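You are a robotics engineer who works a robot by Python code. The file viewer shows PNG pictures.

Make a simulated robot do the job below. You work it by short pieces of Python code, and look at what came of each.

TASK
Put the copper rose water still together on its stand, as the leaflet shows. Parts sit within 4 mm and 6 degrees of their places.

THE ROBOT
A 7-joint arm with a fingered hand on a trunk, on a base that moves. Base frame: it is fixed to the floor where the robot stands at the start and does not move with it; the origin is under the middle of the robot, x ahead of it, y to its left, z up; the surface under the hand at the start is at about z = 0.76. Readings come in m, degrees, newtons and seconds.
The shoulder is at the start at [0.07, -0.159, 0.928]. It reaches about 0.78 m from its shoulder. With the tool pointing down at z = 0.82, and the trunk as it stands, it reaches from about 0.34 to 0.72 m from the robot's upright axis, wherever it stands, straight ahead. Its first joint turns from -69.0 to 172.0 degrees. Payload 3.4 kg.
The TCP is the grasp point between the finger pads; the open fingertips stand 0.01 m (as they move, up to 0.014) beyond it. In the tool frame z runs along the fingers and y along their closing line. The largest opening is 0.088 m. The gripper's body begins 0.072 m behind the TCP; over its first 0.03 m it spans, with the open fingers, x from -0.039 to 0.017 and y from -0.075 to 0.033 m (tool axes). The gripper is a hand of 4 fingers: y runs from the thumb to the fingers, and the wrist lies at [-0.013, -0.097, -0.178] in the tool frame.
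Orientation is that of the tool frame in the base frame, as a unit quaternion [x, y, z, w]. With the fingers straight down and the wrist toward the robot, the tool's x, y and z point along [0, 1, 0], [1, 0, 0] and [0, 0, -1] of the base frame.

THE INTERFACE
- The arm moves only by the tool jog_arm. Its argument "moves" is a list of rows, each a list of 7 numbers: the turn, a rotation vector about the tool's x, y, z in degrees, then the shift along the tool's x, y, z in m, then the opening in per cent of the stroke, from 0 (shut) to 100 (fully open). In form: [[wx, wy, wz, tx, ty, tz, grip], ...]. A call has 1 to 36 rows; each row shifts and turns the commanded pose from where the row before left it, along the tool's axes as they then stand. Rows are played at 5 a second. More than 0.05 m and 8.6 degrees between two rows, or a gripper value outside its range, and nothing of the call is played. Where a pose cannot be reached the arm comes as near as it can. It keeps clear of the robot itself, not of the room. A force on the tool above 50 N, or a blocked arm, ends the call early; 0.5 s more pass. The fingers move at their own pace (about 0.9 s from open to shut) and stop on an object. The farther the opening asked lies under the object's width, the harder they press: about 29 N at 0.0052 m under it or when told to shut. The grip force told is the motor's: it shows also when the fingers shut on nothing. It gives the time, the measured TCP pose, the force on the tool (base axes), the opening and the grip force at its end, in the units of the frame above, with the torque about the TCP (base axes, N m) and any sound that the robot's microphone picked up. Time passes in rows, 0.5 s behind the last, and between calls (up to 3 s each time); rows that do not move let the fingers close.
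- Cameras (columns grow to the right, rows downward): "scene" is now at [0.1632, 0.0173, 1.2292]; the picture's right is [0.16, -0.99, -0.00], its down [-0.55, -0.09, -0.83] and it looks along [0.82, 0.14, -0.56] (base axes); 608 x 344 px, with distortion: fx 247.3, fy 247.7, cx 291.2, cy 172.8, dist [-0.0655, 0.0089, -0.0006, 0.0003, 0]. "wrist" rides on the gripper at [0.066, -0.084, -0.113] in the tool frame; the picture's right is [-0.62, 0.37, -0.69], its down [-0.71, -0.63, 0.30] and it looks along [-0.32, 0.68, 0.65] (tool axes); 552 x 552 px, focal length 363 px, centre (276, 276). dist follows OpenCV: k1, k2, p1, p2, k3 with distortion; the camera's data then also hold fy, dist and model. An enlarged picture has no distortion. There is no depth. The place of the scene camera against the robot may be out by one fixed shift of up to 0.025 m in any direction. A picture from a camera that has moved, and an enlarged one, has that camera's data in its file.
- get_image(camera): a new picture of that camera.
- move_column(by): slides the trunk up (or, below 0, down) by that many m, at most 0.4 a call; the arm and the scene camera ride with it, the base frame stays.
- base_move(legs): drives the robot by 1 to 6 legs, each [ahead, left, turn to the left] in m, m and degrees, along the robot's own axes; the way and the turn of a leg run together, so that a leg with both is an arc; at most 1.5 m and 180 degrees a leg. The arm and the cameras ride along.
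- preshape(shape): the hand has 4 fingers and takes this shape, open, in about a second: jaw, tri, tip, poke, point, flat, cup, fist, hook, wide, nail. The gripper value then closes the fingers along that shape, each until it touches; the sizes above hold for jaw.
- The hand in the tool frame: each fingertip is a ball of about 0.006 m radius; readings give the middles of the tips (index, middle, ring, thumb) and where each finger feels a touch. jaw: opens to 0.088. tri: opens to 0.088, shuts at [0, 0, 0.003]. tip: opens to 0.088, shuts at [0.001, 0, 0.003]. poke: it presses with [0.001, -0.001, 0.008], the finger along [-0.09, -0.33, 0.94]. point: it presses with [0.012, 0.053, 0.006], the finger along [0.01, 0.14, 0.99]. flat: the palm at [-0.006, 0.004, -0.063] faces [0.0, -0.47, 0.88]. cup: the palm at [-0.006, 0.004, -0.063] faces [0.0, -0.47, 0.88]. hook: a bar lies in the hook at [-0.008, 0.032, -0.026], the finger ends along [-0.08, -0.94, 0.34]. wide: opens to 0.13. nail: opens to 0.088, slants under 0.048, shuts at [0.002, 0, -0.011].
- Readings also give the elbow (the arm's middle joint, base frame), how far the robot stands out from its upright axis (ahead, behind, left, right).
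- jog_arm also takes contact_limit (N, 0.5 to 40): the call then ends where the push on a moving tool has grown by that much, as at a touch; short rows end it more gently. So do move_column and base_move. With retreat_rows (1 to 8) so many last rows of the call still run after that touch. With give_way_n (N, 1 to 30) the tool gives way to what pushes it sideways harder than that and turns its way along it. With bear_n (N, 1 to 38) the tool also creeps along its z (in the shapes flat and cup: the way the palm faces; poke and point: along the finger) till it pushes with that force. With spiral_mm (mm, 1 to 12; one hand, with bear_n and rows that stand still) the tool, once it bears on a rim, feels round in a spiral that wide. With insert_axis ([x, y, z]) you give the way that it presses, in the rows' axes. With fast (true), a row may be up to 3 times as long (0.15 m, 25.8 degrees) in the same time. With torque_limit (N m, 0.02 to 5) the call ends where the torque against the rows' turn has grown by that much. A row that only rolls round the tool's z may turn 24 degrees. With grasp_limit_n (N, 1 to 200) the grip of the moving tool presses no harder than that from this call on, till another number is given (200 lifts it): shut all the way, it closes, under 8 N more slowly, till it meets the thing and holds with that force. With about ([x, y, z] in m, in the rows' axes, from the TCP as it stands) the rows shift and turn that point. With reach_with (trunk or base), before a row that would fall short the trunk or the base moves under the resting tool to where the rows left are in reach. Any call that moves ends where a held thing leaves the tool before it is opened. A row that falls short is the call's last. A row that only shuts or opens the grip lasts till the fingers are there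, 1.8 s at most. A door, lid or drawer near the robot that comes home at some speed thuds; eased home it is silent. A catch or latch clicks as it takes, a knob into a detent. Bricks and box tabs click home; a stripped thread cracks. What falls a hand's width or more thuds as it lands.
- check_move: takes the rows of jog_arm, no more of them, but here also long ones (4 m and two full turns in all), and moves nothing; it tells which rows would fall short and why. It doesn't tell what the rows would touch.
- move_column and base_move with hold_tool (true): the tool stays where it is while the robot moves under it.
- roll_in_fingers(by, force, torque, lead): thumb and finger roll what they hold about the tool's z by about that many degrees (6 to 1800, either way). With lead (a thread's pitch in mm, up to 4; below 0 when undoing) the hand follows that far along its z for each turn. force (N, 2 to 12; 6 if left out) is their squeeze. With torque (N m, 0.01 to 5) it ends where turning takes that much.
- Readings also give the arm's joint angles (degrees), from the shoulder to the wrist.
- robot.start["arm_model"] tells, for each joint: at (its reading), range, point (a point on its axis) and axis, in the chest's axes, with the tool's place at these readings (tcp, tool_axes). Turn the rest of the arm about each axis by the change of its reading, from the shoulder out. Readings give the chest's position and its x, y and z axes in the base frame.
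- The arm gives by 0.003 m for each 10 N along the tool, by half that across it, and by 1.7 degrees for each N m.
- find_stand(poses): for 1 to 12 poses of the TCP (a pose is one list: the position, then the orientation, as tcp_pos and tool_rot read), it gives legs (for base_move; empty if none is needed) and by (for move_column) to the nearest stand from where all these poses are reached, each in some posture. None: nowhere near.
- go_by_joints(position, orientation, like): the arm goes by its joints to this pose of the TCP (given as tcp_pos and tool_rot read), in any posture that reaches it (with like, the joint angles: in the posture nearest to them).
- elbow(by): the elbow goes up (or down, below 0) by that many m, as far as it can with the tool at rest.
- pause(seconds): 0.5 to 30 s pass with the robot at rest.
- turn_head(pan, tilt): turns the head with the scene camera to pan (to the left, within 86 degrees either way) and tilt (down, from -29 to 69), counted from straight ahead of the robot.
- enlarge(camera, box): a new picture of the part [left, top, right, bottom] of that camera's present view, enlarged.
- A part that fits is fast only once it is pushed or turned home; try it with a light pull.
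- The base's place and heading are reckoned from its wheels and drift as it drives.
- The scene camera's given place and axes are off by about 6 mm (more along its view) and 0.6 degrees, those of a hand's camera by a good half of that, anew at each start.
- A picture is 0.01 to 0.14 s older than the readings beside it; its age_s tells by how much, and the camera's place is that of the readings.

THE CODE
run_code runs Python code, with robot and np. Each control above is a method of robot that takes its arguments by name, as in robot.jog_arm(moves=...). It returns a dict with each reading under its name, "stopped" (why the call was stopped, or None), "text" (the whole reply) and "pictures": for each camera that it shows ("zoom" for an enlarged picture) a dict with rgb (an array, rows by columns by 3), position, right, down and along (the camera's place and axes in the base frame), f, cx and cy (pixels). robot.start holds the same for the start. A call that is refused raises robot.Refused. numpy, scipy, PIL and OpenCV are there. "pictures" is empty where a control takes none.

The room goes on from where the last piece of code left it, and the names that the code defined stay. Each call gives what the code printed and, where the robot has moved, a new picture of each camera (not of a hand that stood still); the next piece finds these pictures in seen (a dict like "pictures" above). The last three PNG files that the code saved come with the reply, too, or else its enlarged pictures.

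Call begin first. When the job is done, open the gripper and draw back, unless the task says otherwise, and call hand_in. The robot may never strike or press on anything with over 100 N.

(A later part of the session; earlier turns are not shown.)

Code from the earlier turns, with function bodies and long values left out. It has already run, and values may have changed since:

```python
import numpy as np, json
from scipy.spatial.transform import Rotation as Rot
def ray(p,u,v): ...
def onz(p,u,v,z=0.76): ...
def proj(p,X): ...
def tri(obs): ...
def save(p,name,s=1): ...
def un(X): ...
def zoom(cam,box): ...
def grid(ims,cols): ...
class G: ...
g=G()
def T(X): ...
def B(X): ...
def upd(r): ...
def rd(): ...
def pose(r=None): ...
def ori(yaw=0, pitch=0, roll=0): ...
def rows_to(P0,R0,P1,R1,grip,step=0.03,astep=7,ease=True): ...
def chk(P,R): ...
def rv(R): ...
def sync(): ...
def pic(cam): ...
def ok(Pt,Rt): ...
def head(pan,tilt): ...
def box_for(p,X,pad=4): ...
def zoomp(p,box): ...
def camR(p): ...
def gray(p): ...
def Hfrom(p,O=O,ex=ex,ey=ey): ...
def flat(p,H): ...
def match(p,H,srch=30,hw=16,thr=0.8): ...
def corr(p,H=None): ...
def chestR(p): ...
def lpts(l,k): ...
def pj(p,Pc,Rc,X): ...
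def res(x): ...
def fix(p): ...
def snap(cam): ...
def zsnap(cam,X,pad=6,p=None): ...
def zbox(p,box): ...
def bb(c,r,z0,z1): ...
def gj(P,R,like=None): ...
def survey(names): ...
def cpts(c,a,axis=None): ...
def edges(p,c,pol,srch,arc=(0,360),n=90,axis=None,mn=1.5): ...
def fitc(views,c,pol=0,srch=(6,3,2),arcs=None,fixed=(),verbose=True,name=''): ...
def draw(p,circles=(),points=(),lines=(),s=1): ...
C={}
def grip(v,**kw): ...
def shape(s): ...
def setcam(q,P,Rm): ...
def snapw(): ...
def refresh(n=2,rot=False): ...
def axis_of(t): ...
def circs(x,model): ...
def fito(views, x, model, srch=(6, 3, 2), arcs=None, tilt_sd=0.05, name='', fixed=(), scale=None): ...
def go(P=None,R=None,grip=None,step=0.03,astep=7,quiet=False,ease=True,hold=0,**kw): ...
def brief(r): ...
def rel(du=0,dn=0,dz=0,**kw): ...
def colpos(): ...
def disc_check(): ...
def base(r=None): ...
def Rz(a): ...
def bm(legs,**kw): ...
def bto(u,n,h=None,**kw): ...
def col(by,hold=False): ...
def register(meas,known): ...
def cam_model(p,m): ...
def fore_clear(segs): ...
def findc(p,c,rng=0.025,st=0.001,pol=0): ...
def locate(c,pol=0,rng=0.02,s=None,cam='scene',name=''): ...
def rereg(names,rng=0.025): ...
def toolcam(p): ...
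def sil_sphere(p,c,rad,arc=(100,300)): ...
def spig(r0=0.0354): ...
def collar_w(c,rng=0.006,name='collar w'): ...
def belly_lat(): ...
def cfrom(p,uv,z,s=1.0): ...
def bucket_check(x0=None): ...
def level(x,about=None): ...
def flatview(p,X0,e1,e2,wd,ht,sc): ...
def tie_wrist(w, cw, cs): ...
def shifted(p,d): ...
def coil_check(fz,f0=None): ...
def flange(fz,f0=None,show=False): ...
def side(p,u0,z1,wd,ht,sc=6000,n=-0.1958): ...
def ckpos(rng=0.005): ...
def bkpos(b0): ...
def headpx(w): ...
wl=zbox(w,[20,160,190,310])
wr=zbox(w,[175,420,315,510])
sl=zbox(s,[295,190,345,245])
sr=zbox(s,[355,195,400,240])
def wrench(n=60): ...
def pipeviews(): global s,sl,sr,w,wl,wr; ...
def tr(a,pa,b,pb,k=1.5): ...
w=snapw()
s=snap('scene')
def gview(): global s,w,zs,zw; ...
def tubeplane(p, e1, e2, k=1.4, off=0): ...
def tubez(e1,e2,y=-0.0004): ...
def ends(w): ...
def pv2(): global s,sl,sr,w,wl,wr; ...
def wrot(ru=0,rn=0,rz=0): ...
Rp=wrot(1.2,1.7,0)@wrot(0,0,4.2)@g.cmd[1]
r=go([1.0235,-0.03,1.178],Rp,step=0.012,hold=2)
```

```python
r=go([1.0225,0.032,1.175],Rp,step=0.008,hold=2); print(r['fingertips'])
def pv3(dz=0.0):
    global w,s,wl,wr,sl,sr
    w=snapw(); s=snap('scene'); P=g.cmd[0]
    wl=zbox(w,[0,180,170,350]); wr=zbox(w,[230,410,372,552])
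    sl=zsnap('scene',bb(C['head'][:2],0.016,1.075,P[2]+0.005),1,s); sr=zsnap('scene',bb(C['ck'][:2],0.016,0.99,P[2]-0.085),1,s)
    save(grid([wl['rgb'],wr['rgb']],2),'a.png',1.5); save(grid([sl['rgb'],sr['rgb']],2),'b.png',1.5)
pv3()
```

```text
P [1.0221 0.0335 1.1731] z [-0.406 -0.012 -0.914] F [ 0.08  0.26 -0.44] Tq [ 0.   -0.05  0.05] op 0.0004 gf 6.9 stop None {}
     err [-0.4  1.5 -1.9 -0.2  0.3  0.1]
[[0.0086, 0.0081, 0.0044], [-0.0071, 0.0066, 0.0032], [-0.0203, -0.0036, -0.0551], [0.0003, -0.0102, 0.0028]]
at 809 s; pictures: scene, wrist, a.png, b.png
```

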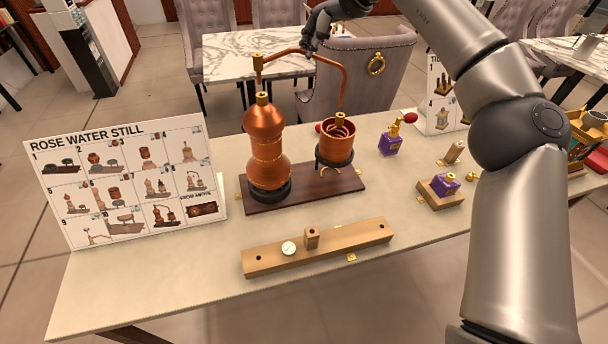

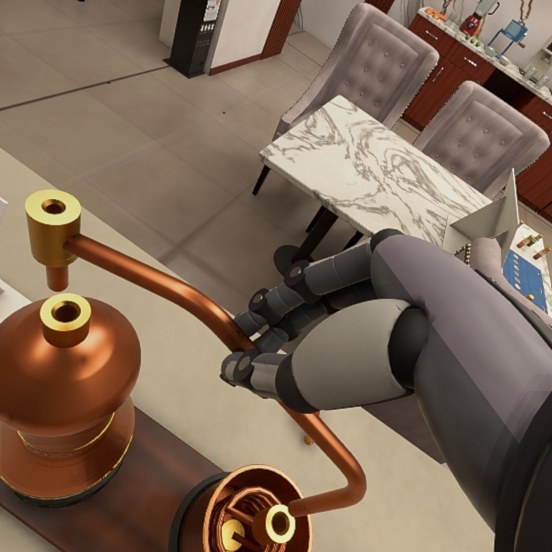

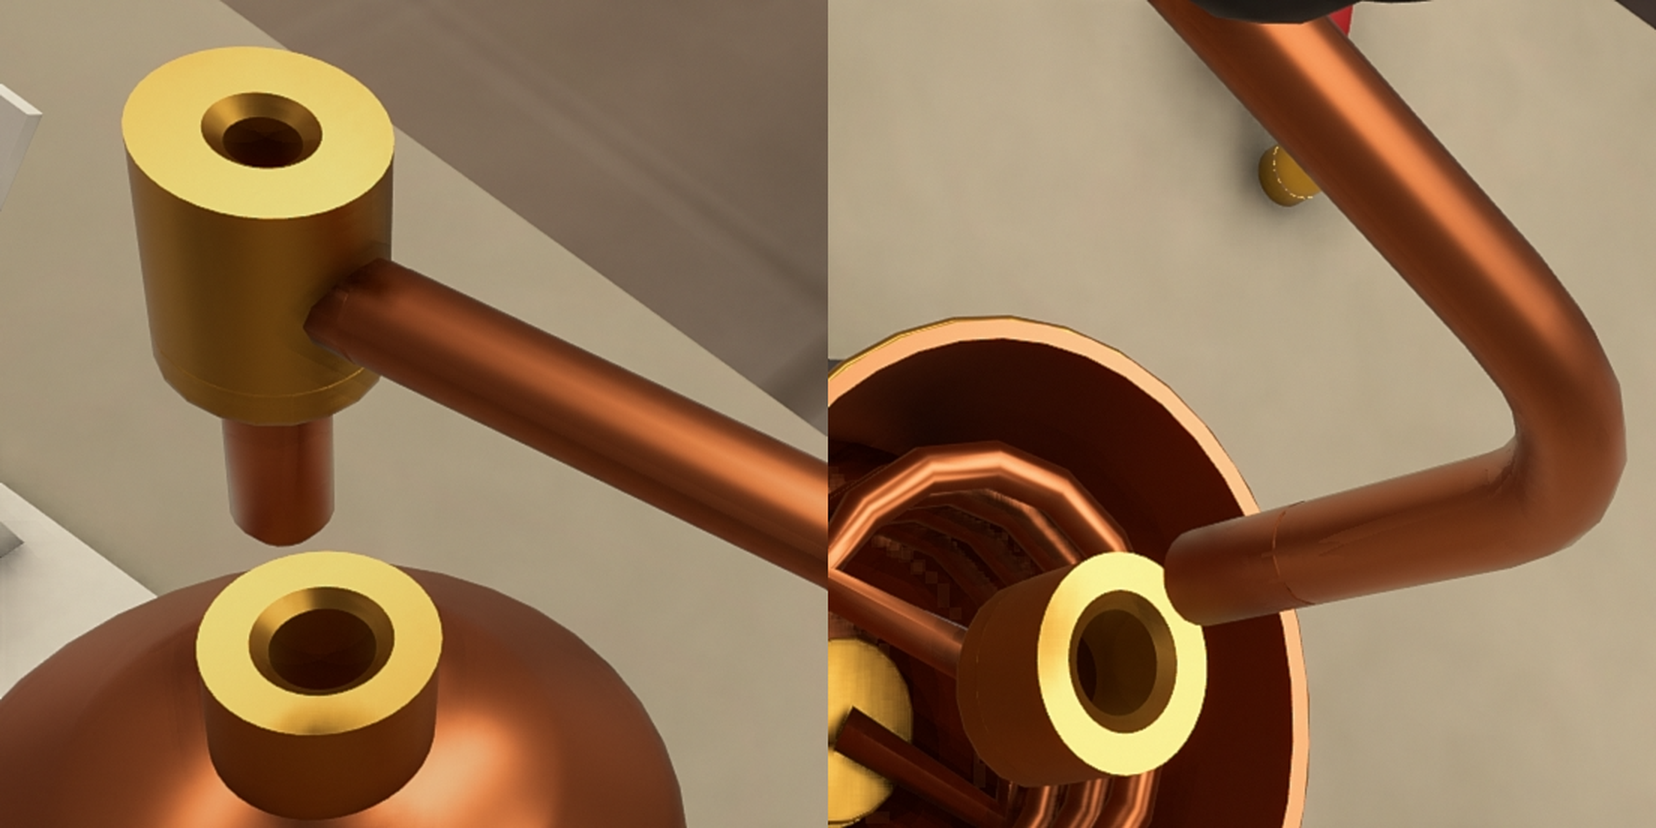

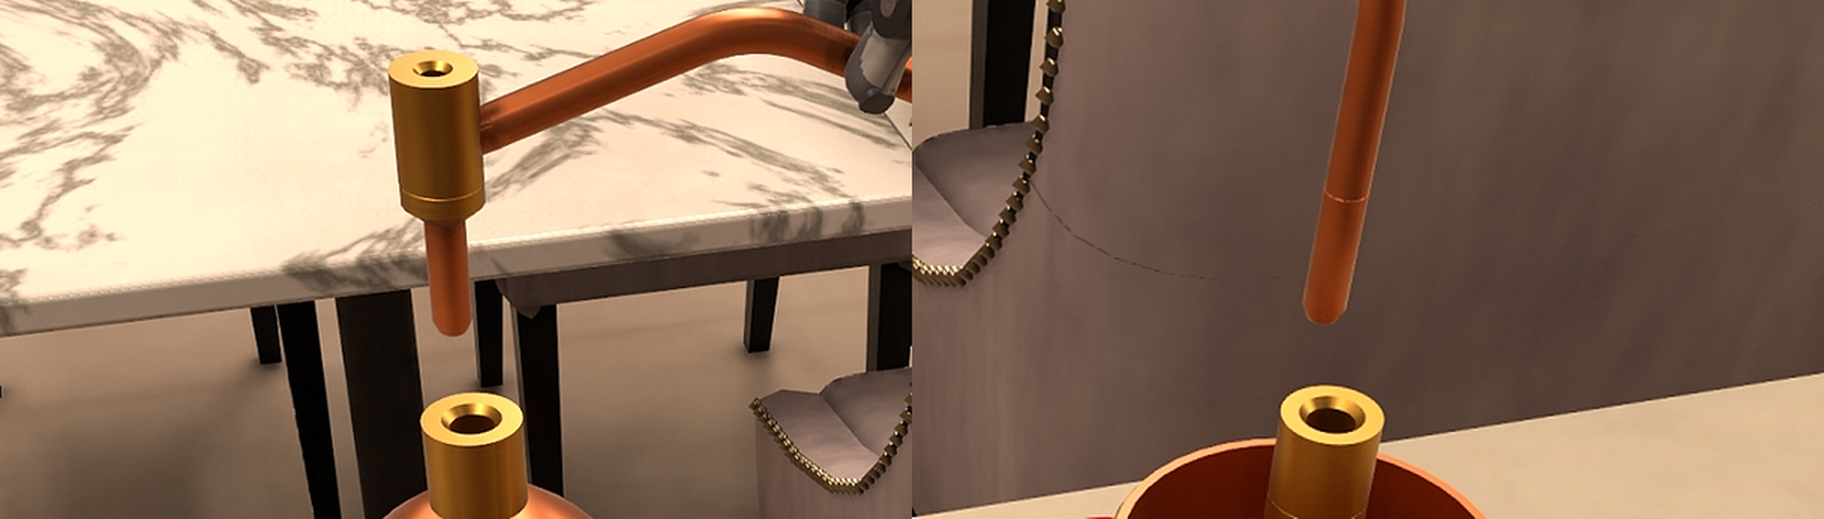

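```python
def meas(d):
    o={}
    for k,(a,b) in d.items():
        if k[0] in 'lh': X,e=tr(wl,a,sl,b)
        else: X,e=tr(wr,(a[0]-828,a[1]),sr,(b[0]-912,b[1]))
        o[k]=X; print(k,X,e)
    print('dl',(o['lcol']-o['ltip'])*1000,'dr',(o['rcol']-o['rtip'])*1000)
    if 'head' in o: v=o['ltip']-o['head']; print('stub dir',np.degrees(v[:2]/-v[2]))
    if 'rring' in o: v=o['rtip']-o['rring']; print('leg dir',np.degrees(v[:2]/-v[2]))
    return o
M=meas(dict(head=((262,130),(434,69)),ltip=((281,503),(451,320)),lcol=((322,641),(472,417)),rtip=((1203,576),(1323,304)),rring=((1307,553),(1347,194)),rcol=((1123,661),(1333,410))))
```

```text
head [0.92   0.0283 1.1771] [0.0003 0.0003]
ltip [0.9187 0.0298 1.1174] [0.0002 0.0002]
lcol [0.9222 0.0316 1.0898] [0.0002 0.0002]
rtip [1.1182 0.0374 1.03  ] [0.0011 0.0011]
rring [1.1185 0.0364 1.0578] [0.0007 0.0007]
rcol [1.122  0.0317 1.0048] [0.0008 0.0008]
dl [  3.5011   1.7559 -27.5593] dr [  3.8187  -5.7217 -25.1961]
stub dir [-1.2355  1.5086]
leg dir [-0.6383  2.1155]
at 809 s; pictures: none, as the robot has not moved
```

```python
def align(M,h,ru=None,rn=None,rz=None,**kw):
    a=M['rtip']-M['ltip']; b=M['rcol']-M['lcol']
    if rz is None: rz=np.degrees(np.arctan2(b[1],b[0])-np.arctan2(a[1],a[0]))
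    v=M['ltip']-M['head']
    if ru is None: ru=-np.degrees(v[1]/-v[2])
    if rn is None: rn=np.degrees(v[0]/-v[2])
    Rc=wrot(0,0,rz)@wrot(ru,rn,0); m=(M['rtip']+M['ltip'])/2; t=(M['rcol']+M['lcol'])/2+[0,0,h]
    P,R=g.cmd; Pn=t+Rc@(P-m); print('rot',ru,rn,rz,'dP',(Pn-P)*1000)
    return Pn,Rc@R
Pn,Rn=align(M,0.012,ru=-1.5,rn=-0.9)
r=go(Pn+[0,0,0.008],Rn,step=0.002,astep=0.7,quiet=True)
r=go(Pn,Rn,step=0.002,hold=3,contact_limit=3); print(r['fingertips'])
pv3()
```

```text
rot -1.5 -0.9 -2.146783911264016 dP [  2.1043   0.5781 -14.3187]
  P [1.0251 0.0328 1.1588] z [-0.387 -0.025 -0.922] F [-0.06 -0.06 -1.02] Tq [-0.01  0.   -0.01] op 0.0004 gf 6.9 stop None {}
     err [ 0.5  0.2 -1.9 -0.3 -0.   0.4]
[[0.0086, 0.0081, 0.0044], [-0.0071, 0.0066, 0.0032], [-0.0203, -0.0036, -0.0551], [0.0003, -0.0102, 0.0028]]
at 813 s; pictures: scene, wrist, a.png, b.png
```

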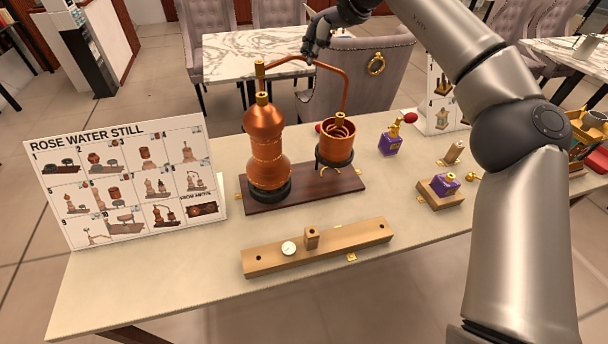

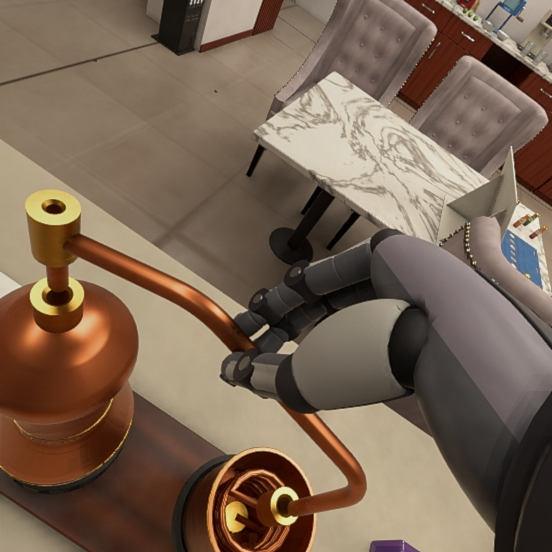

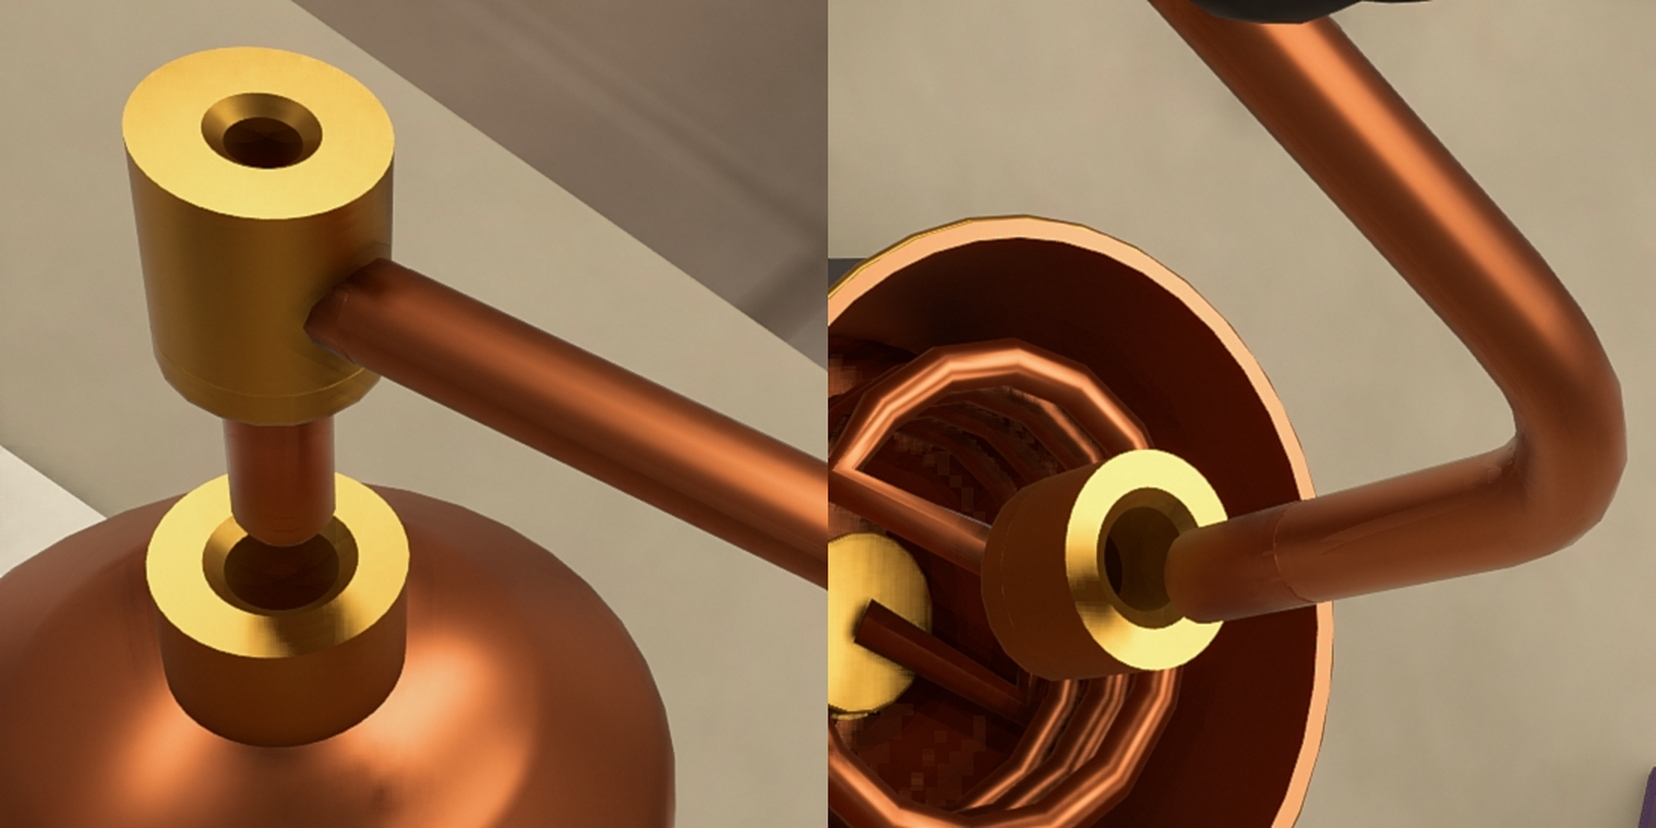

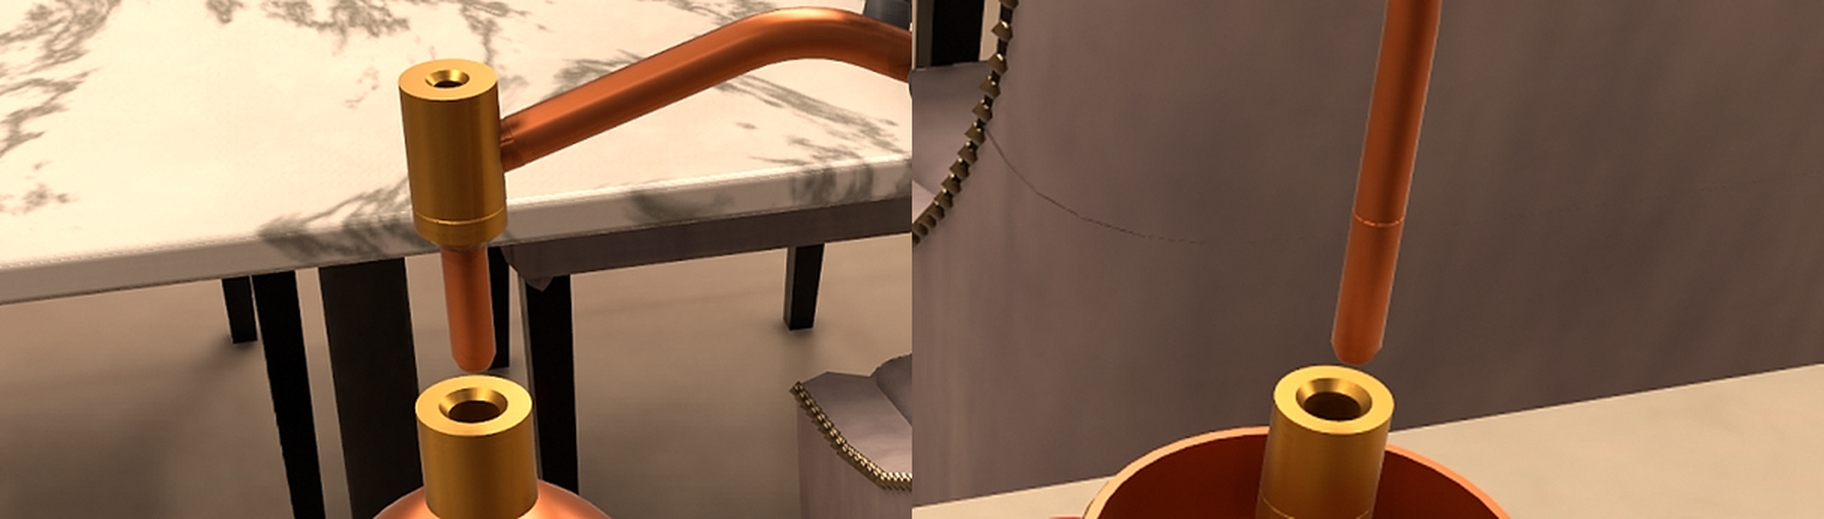

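```python
M=meas(dict(head=((262,130),(448,78)),ltip=((283,503),(473,352)),lcol=((280,557),(474,402)),rtip=((1204,576),(1358,342)),rring=((1307,553),(1380,218)),rcol=((1149,557),(1335,397))))
```

```text
head [0.9226 0.0323 1.1617] [0.0006 0.0006]
ltip [0.9226 0.0323 1.1021] [0.0006 0.0006]
lcol [0.9218 0.0322 1.0902] [0.0005 0.0005]
rtip [1.1236 0.0303 1.0173] [0.0001 0.0001]
rring [1.1232 0.0301 1.045 ] [0. 0.]
rcol [1.1217 0.0326 1.0033] [0.0001 0.0001]
dl [ -0.7293  -0.1637 -11.911 ] dr [ -1.874    2.3636 -14.0662]
stub dir [-0.0319  0.0626]
leg dir [0.8268 0.411 ]
at 813 s; pictures: none, as the robot has not moved
```

```python
Pn,Rn=align(M,0.006,ru=0,rn=0.4)
r=go(Pn,Rn,step=0.0015,astep=0.3,hold=3,contact_limit=3)
pv3()
```

```text
rot 0 0.4 0.7210144993820831 dP [-0.6132  1.1278 -7.0017]
  P [1.0223 0.0348 1.152 ] z [-0.398 -0.028 -0.917] F [ 0.11  0.04 -0.62] Tq [-0.08 -0.05  0.05] op 0.0004 gf 7.1 stop None {}
     err [-1.7  1.1 -1.7 -0.3  0.3 -0. ]
at 815 s; pictures: scene, wrist, a.png, b.png
```

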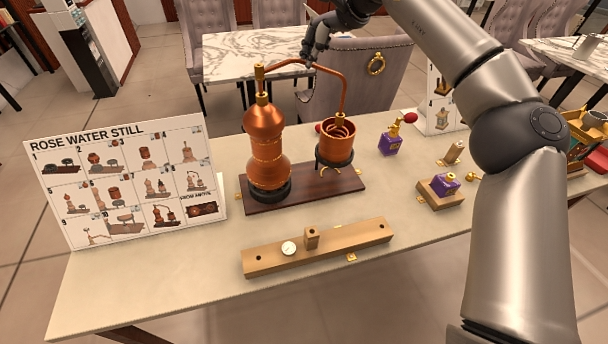

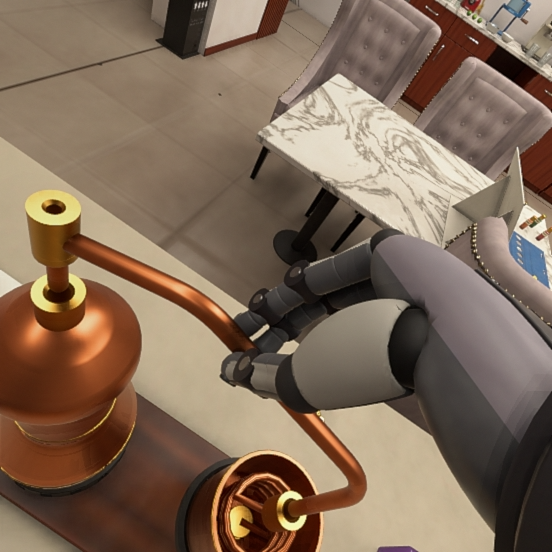

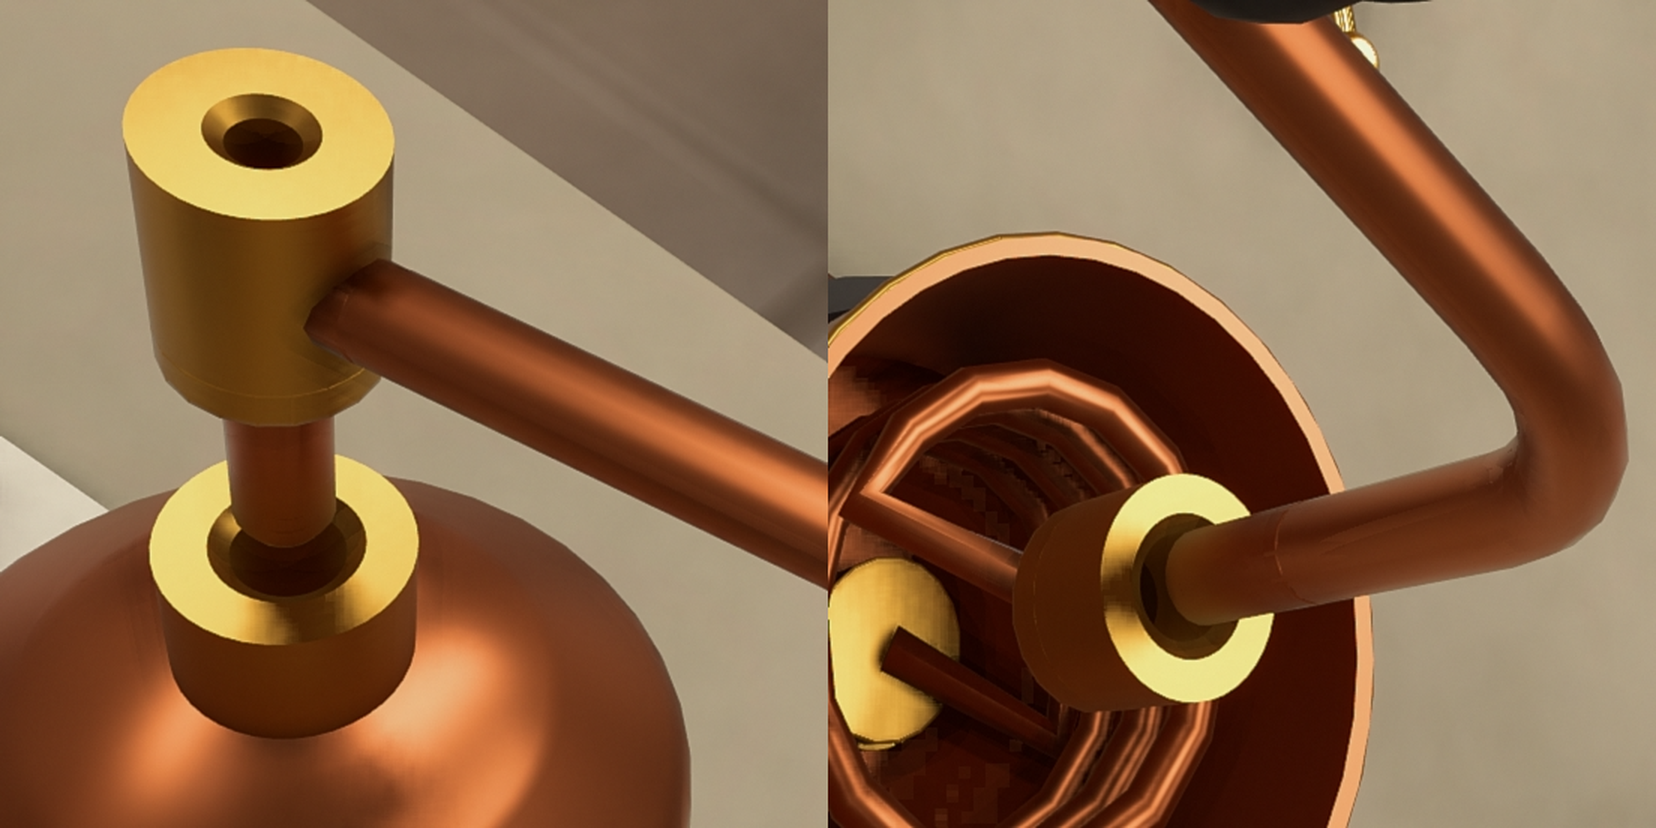

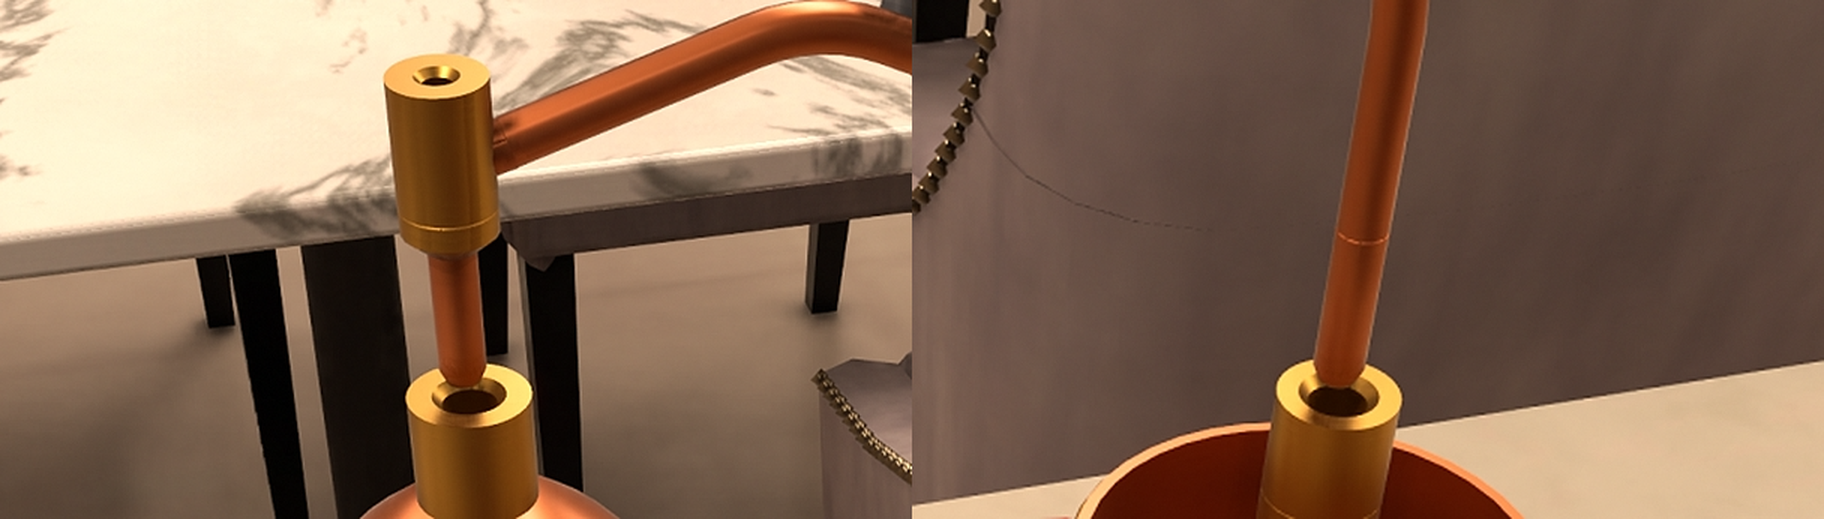

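```python
r=rel(du=0.0008,dz=-0.002,step=0.001,ease=False,contact_limit=3,quiet=True)
r=rel(dz=-0.012,step=0.001,ease=False,hold=3,contact_limit=2.5)
pv3()
```

```text
P [1.0258 0.0345 1.1381] z [-0.398 -0.028 -0.917] F [-0.29  0.02 -1.07] Tq [ 0.    0.   -0.02] op 0.0002 gf 7.1 stop None {}
     err [ 1.   0.8 -1.6 -0.3  0.3 -0. ]
at 820 s; pictures: scene, wrist, a.png, b.png
```

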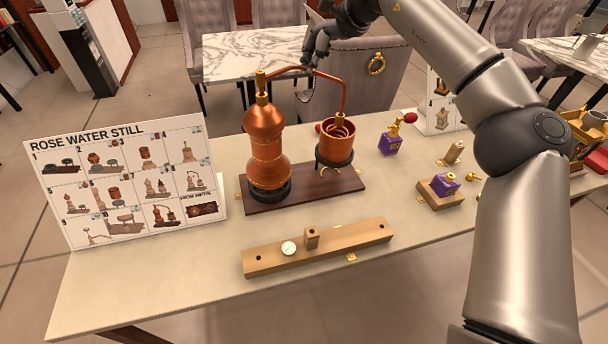

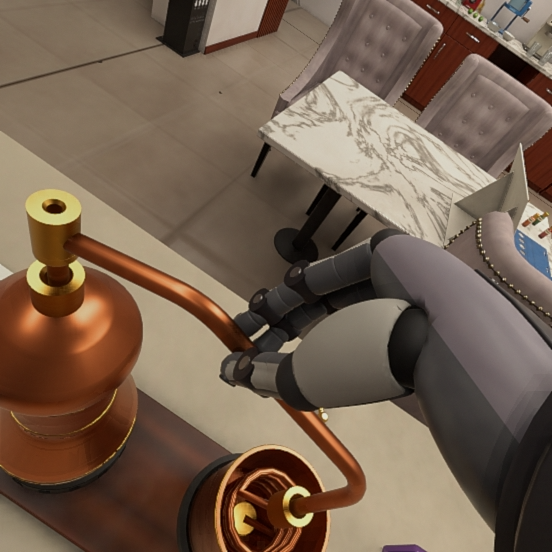

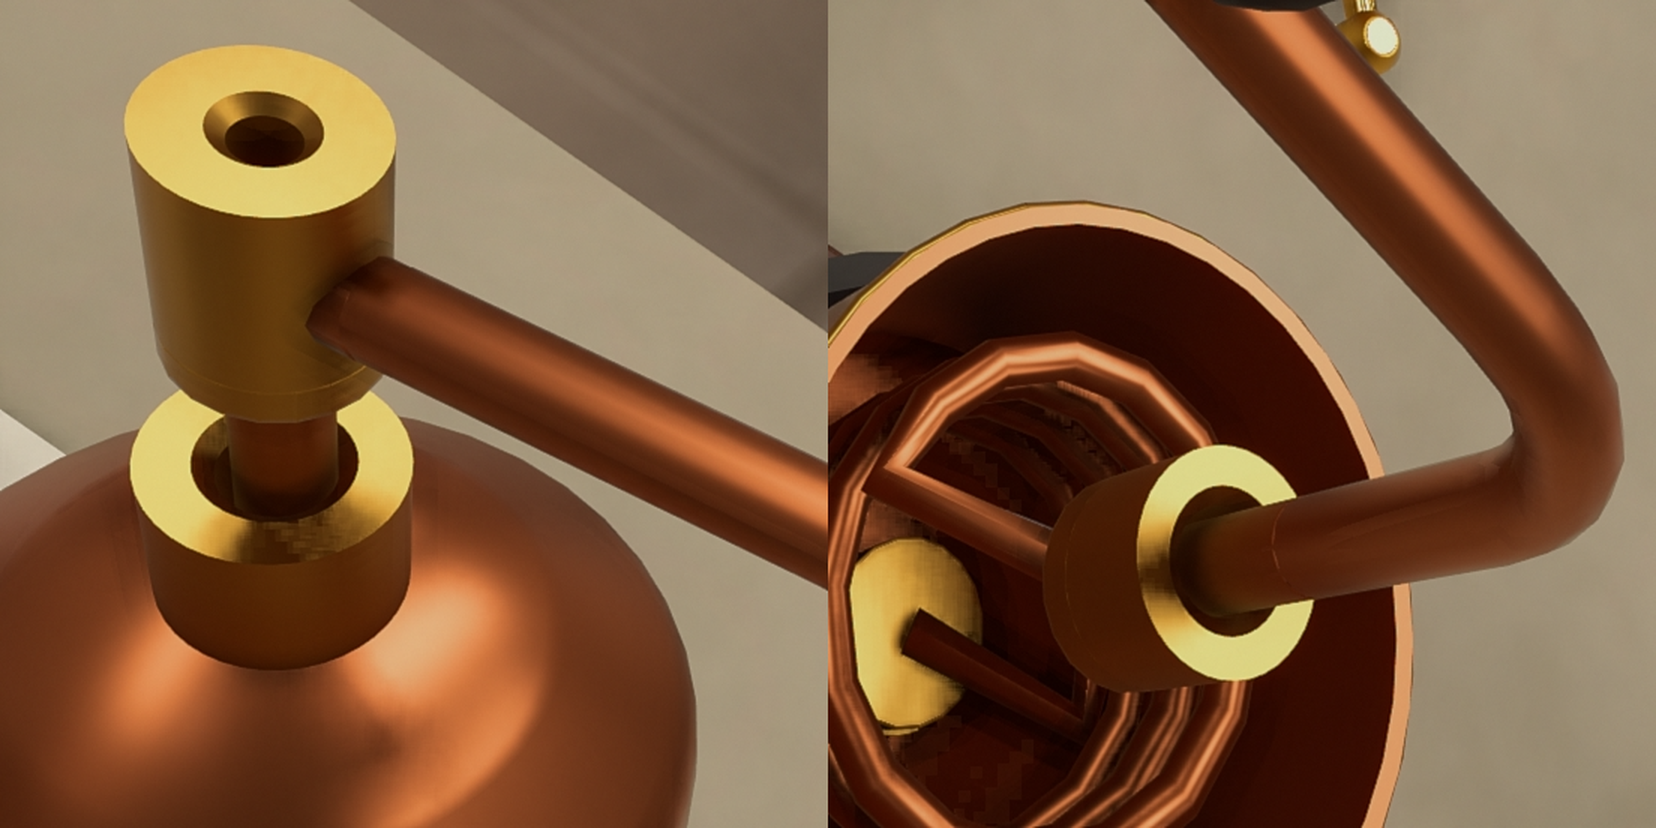

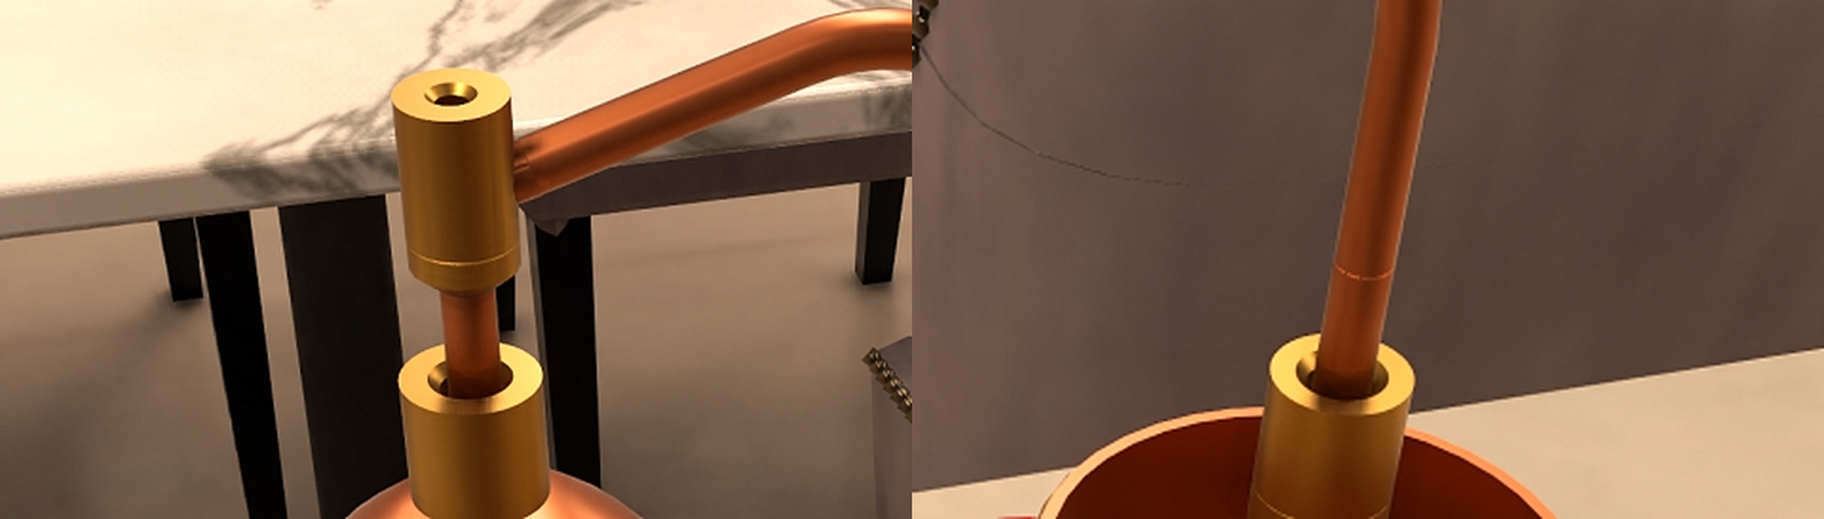

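```python
r=rel(du=-0.0006,dz=-0.009,step=0.001,ease=False,hold=3,contact_limit=2.0)
for i in range(4):
    r=rel(dz=-0.002,step=0.001,ease=False,hold=4,contact_limit=2.0)
    if r['stopped'] or (g.R@np.array(r['mean force']))[2]>0.3: break
pv3()
```

```text
P [1.0243 0.0336 1.128 ] z [-0.398 -0.028 -0.917] F [-0.01  0.02 -1.1 ] Tq [ 0.01 -0.01 -0.03] op 0.0002 gf 7.2 stop None {}
     err [ 0.1 -0.1 -2.7 -0.3  0.3 -0. ]
  P [1.0236 0.0335 1.1269] z [-0.398 -0.028 -0.917] F [ 0.36  0.28 -1.2 ] Tq [ 0.02  0.02 -0.01] op 0.0002 gf 7.0 stop None {}
     err [-0.6 -0.2 -1.8 -0.3  0.3 -0. ]
  P [1.0238 0.0329 1.1257] z [-0.398 -0.028 -0.917] F [-0.16 -0.03  0.55] Tq [-0.02  0.    0.02] op 0.0002 gf 6.2 stop None {}
     err [-0.4 -0.8 -1.  -0.3  0.3 -0. ]
at 826 s; pictures: scene, wrist, a.png, b.png
```

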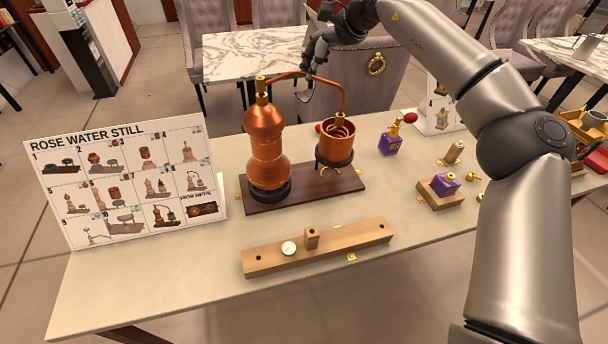

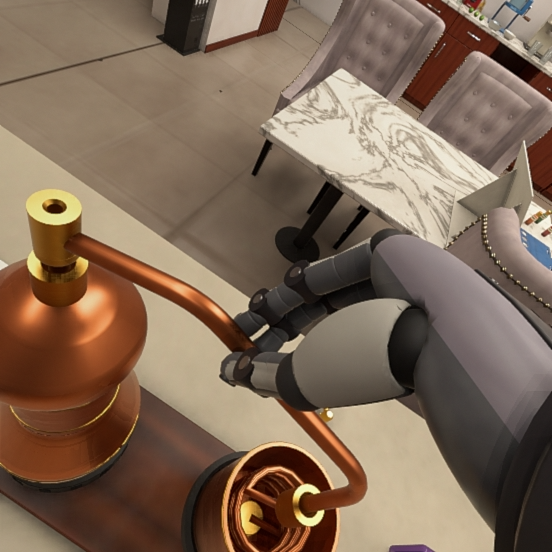

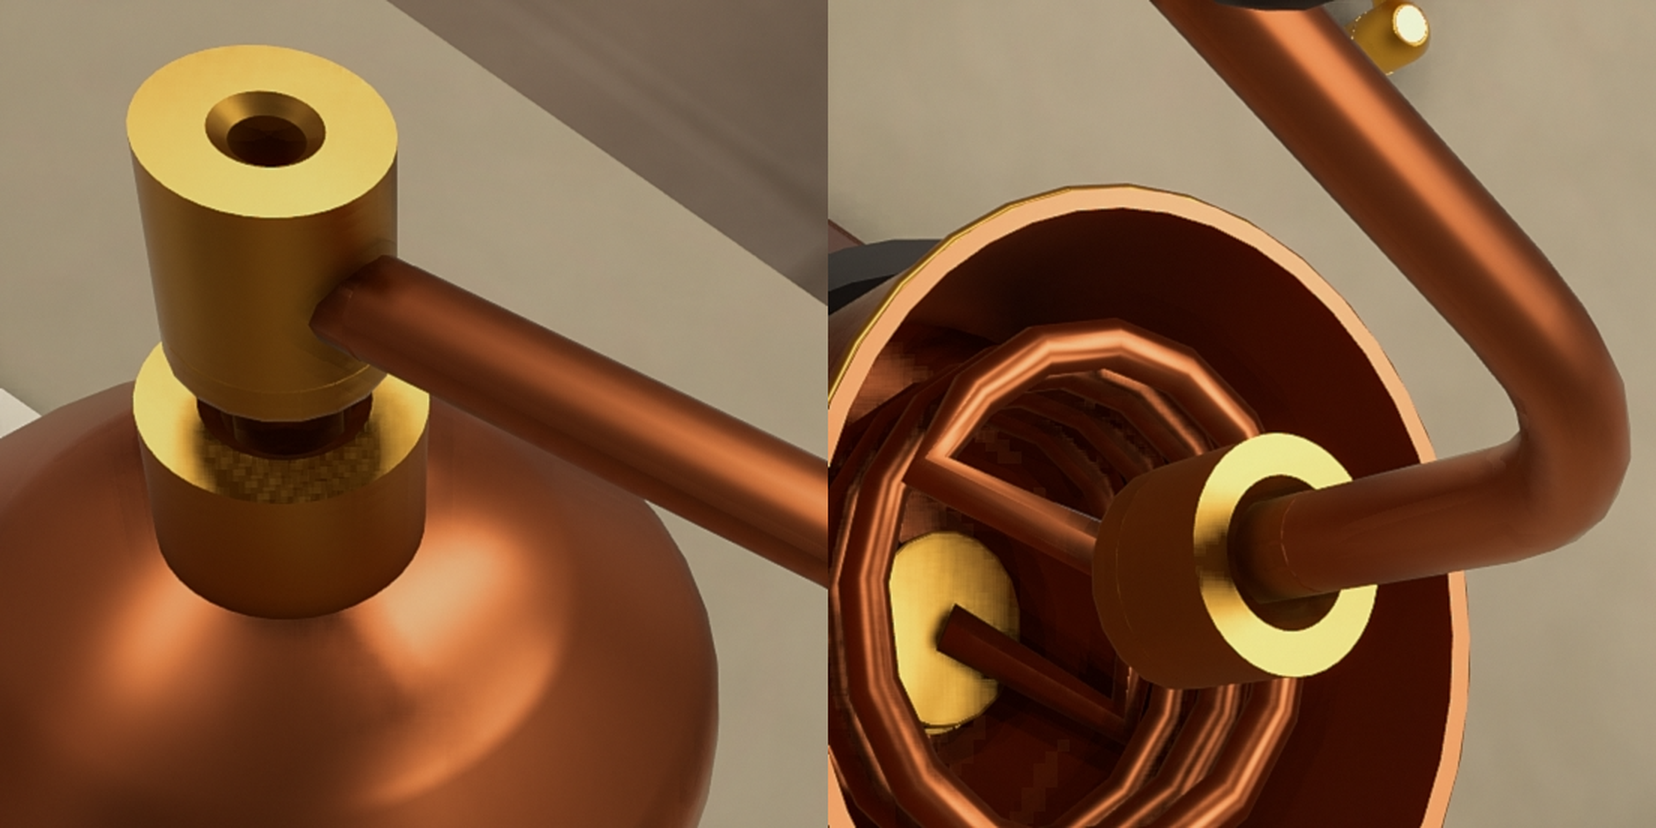

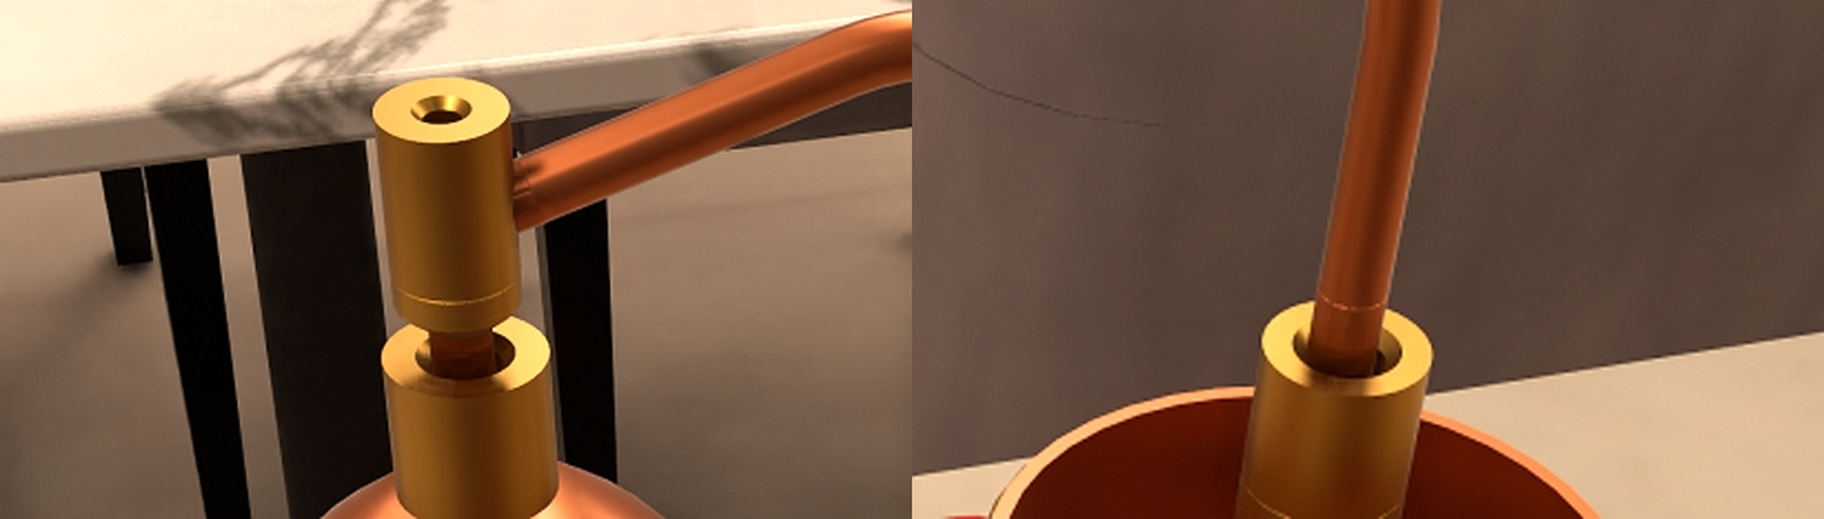

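```python
sl0,sr0=sl,sr
r=rel(dz=-0.002,step=0.001,ease=False,hold=4,contact_limit=3.0)
s=snap('scene')
a=zsnap('scene',bb(C['head'][:2],0.016,1.075,1.135),1,s); b=zsnap('scene',bb(C['ck'][:2],0.016,0.98,1.03),1,s)
l1=zbox(s,[180,168,215,200]); l2=zbox(s,[148,198,190,232])
save(grid([a['rgb'],b['rgb'],l1['rgb'],l2['rgb']],2),'a.png',1.5)
print(fitc([a],[0.9223,0.0335,1.1286,0.0099],0,(10,5,2),fixed=(1,3)), fitc([a],C['head'],0,(8,4,2),fixed=(1,3),arcs=[(180,360)]))
```

```text
P [1.0234 0.032  1.1265] z [-0.398 -0.029 -0.917] F [-0.61  0.31  3.21] Tq [-0.01 -0.02 -0.01] op 0.0002 gf 6.9 stop None {}
     err [-0.8 -1.7  1.8 -0.3  0.3  0.2]
 [0.9221 0.0335 1.1275 0.0099] n [90] med px 0.53
 [0.9224 0.0336 1.0884 0.0131] n [86] med px 0.02
[0.9221 0.0335 1.1275 0.0099] [0.9224 0.0336 1.0884 0.0131]
at 827 s; pictures: scene, wrist, a.png
```

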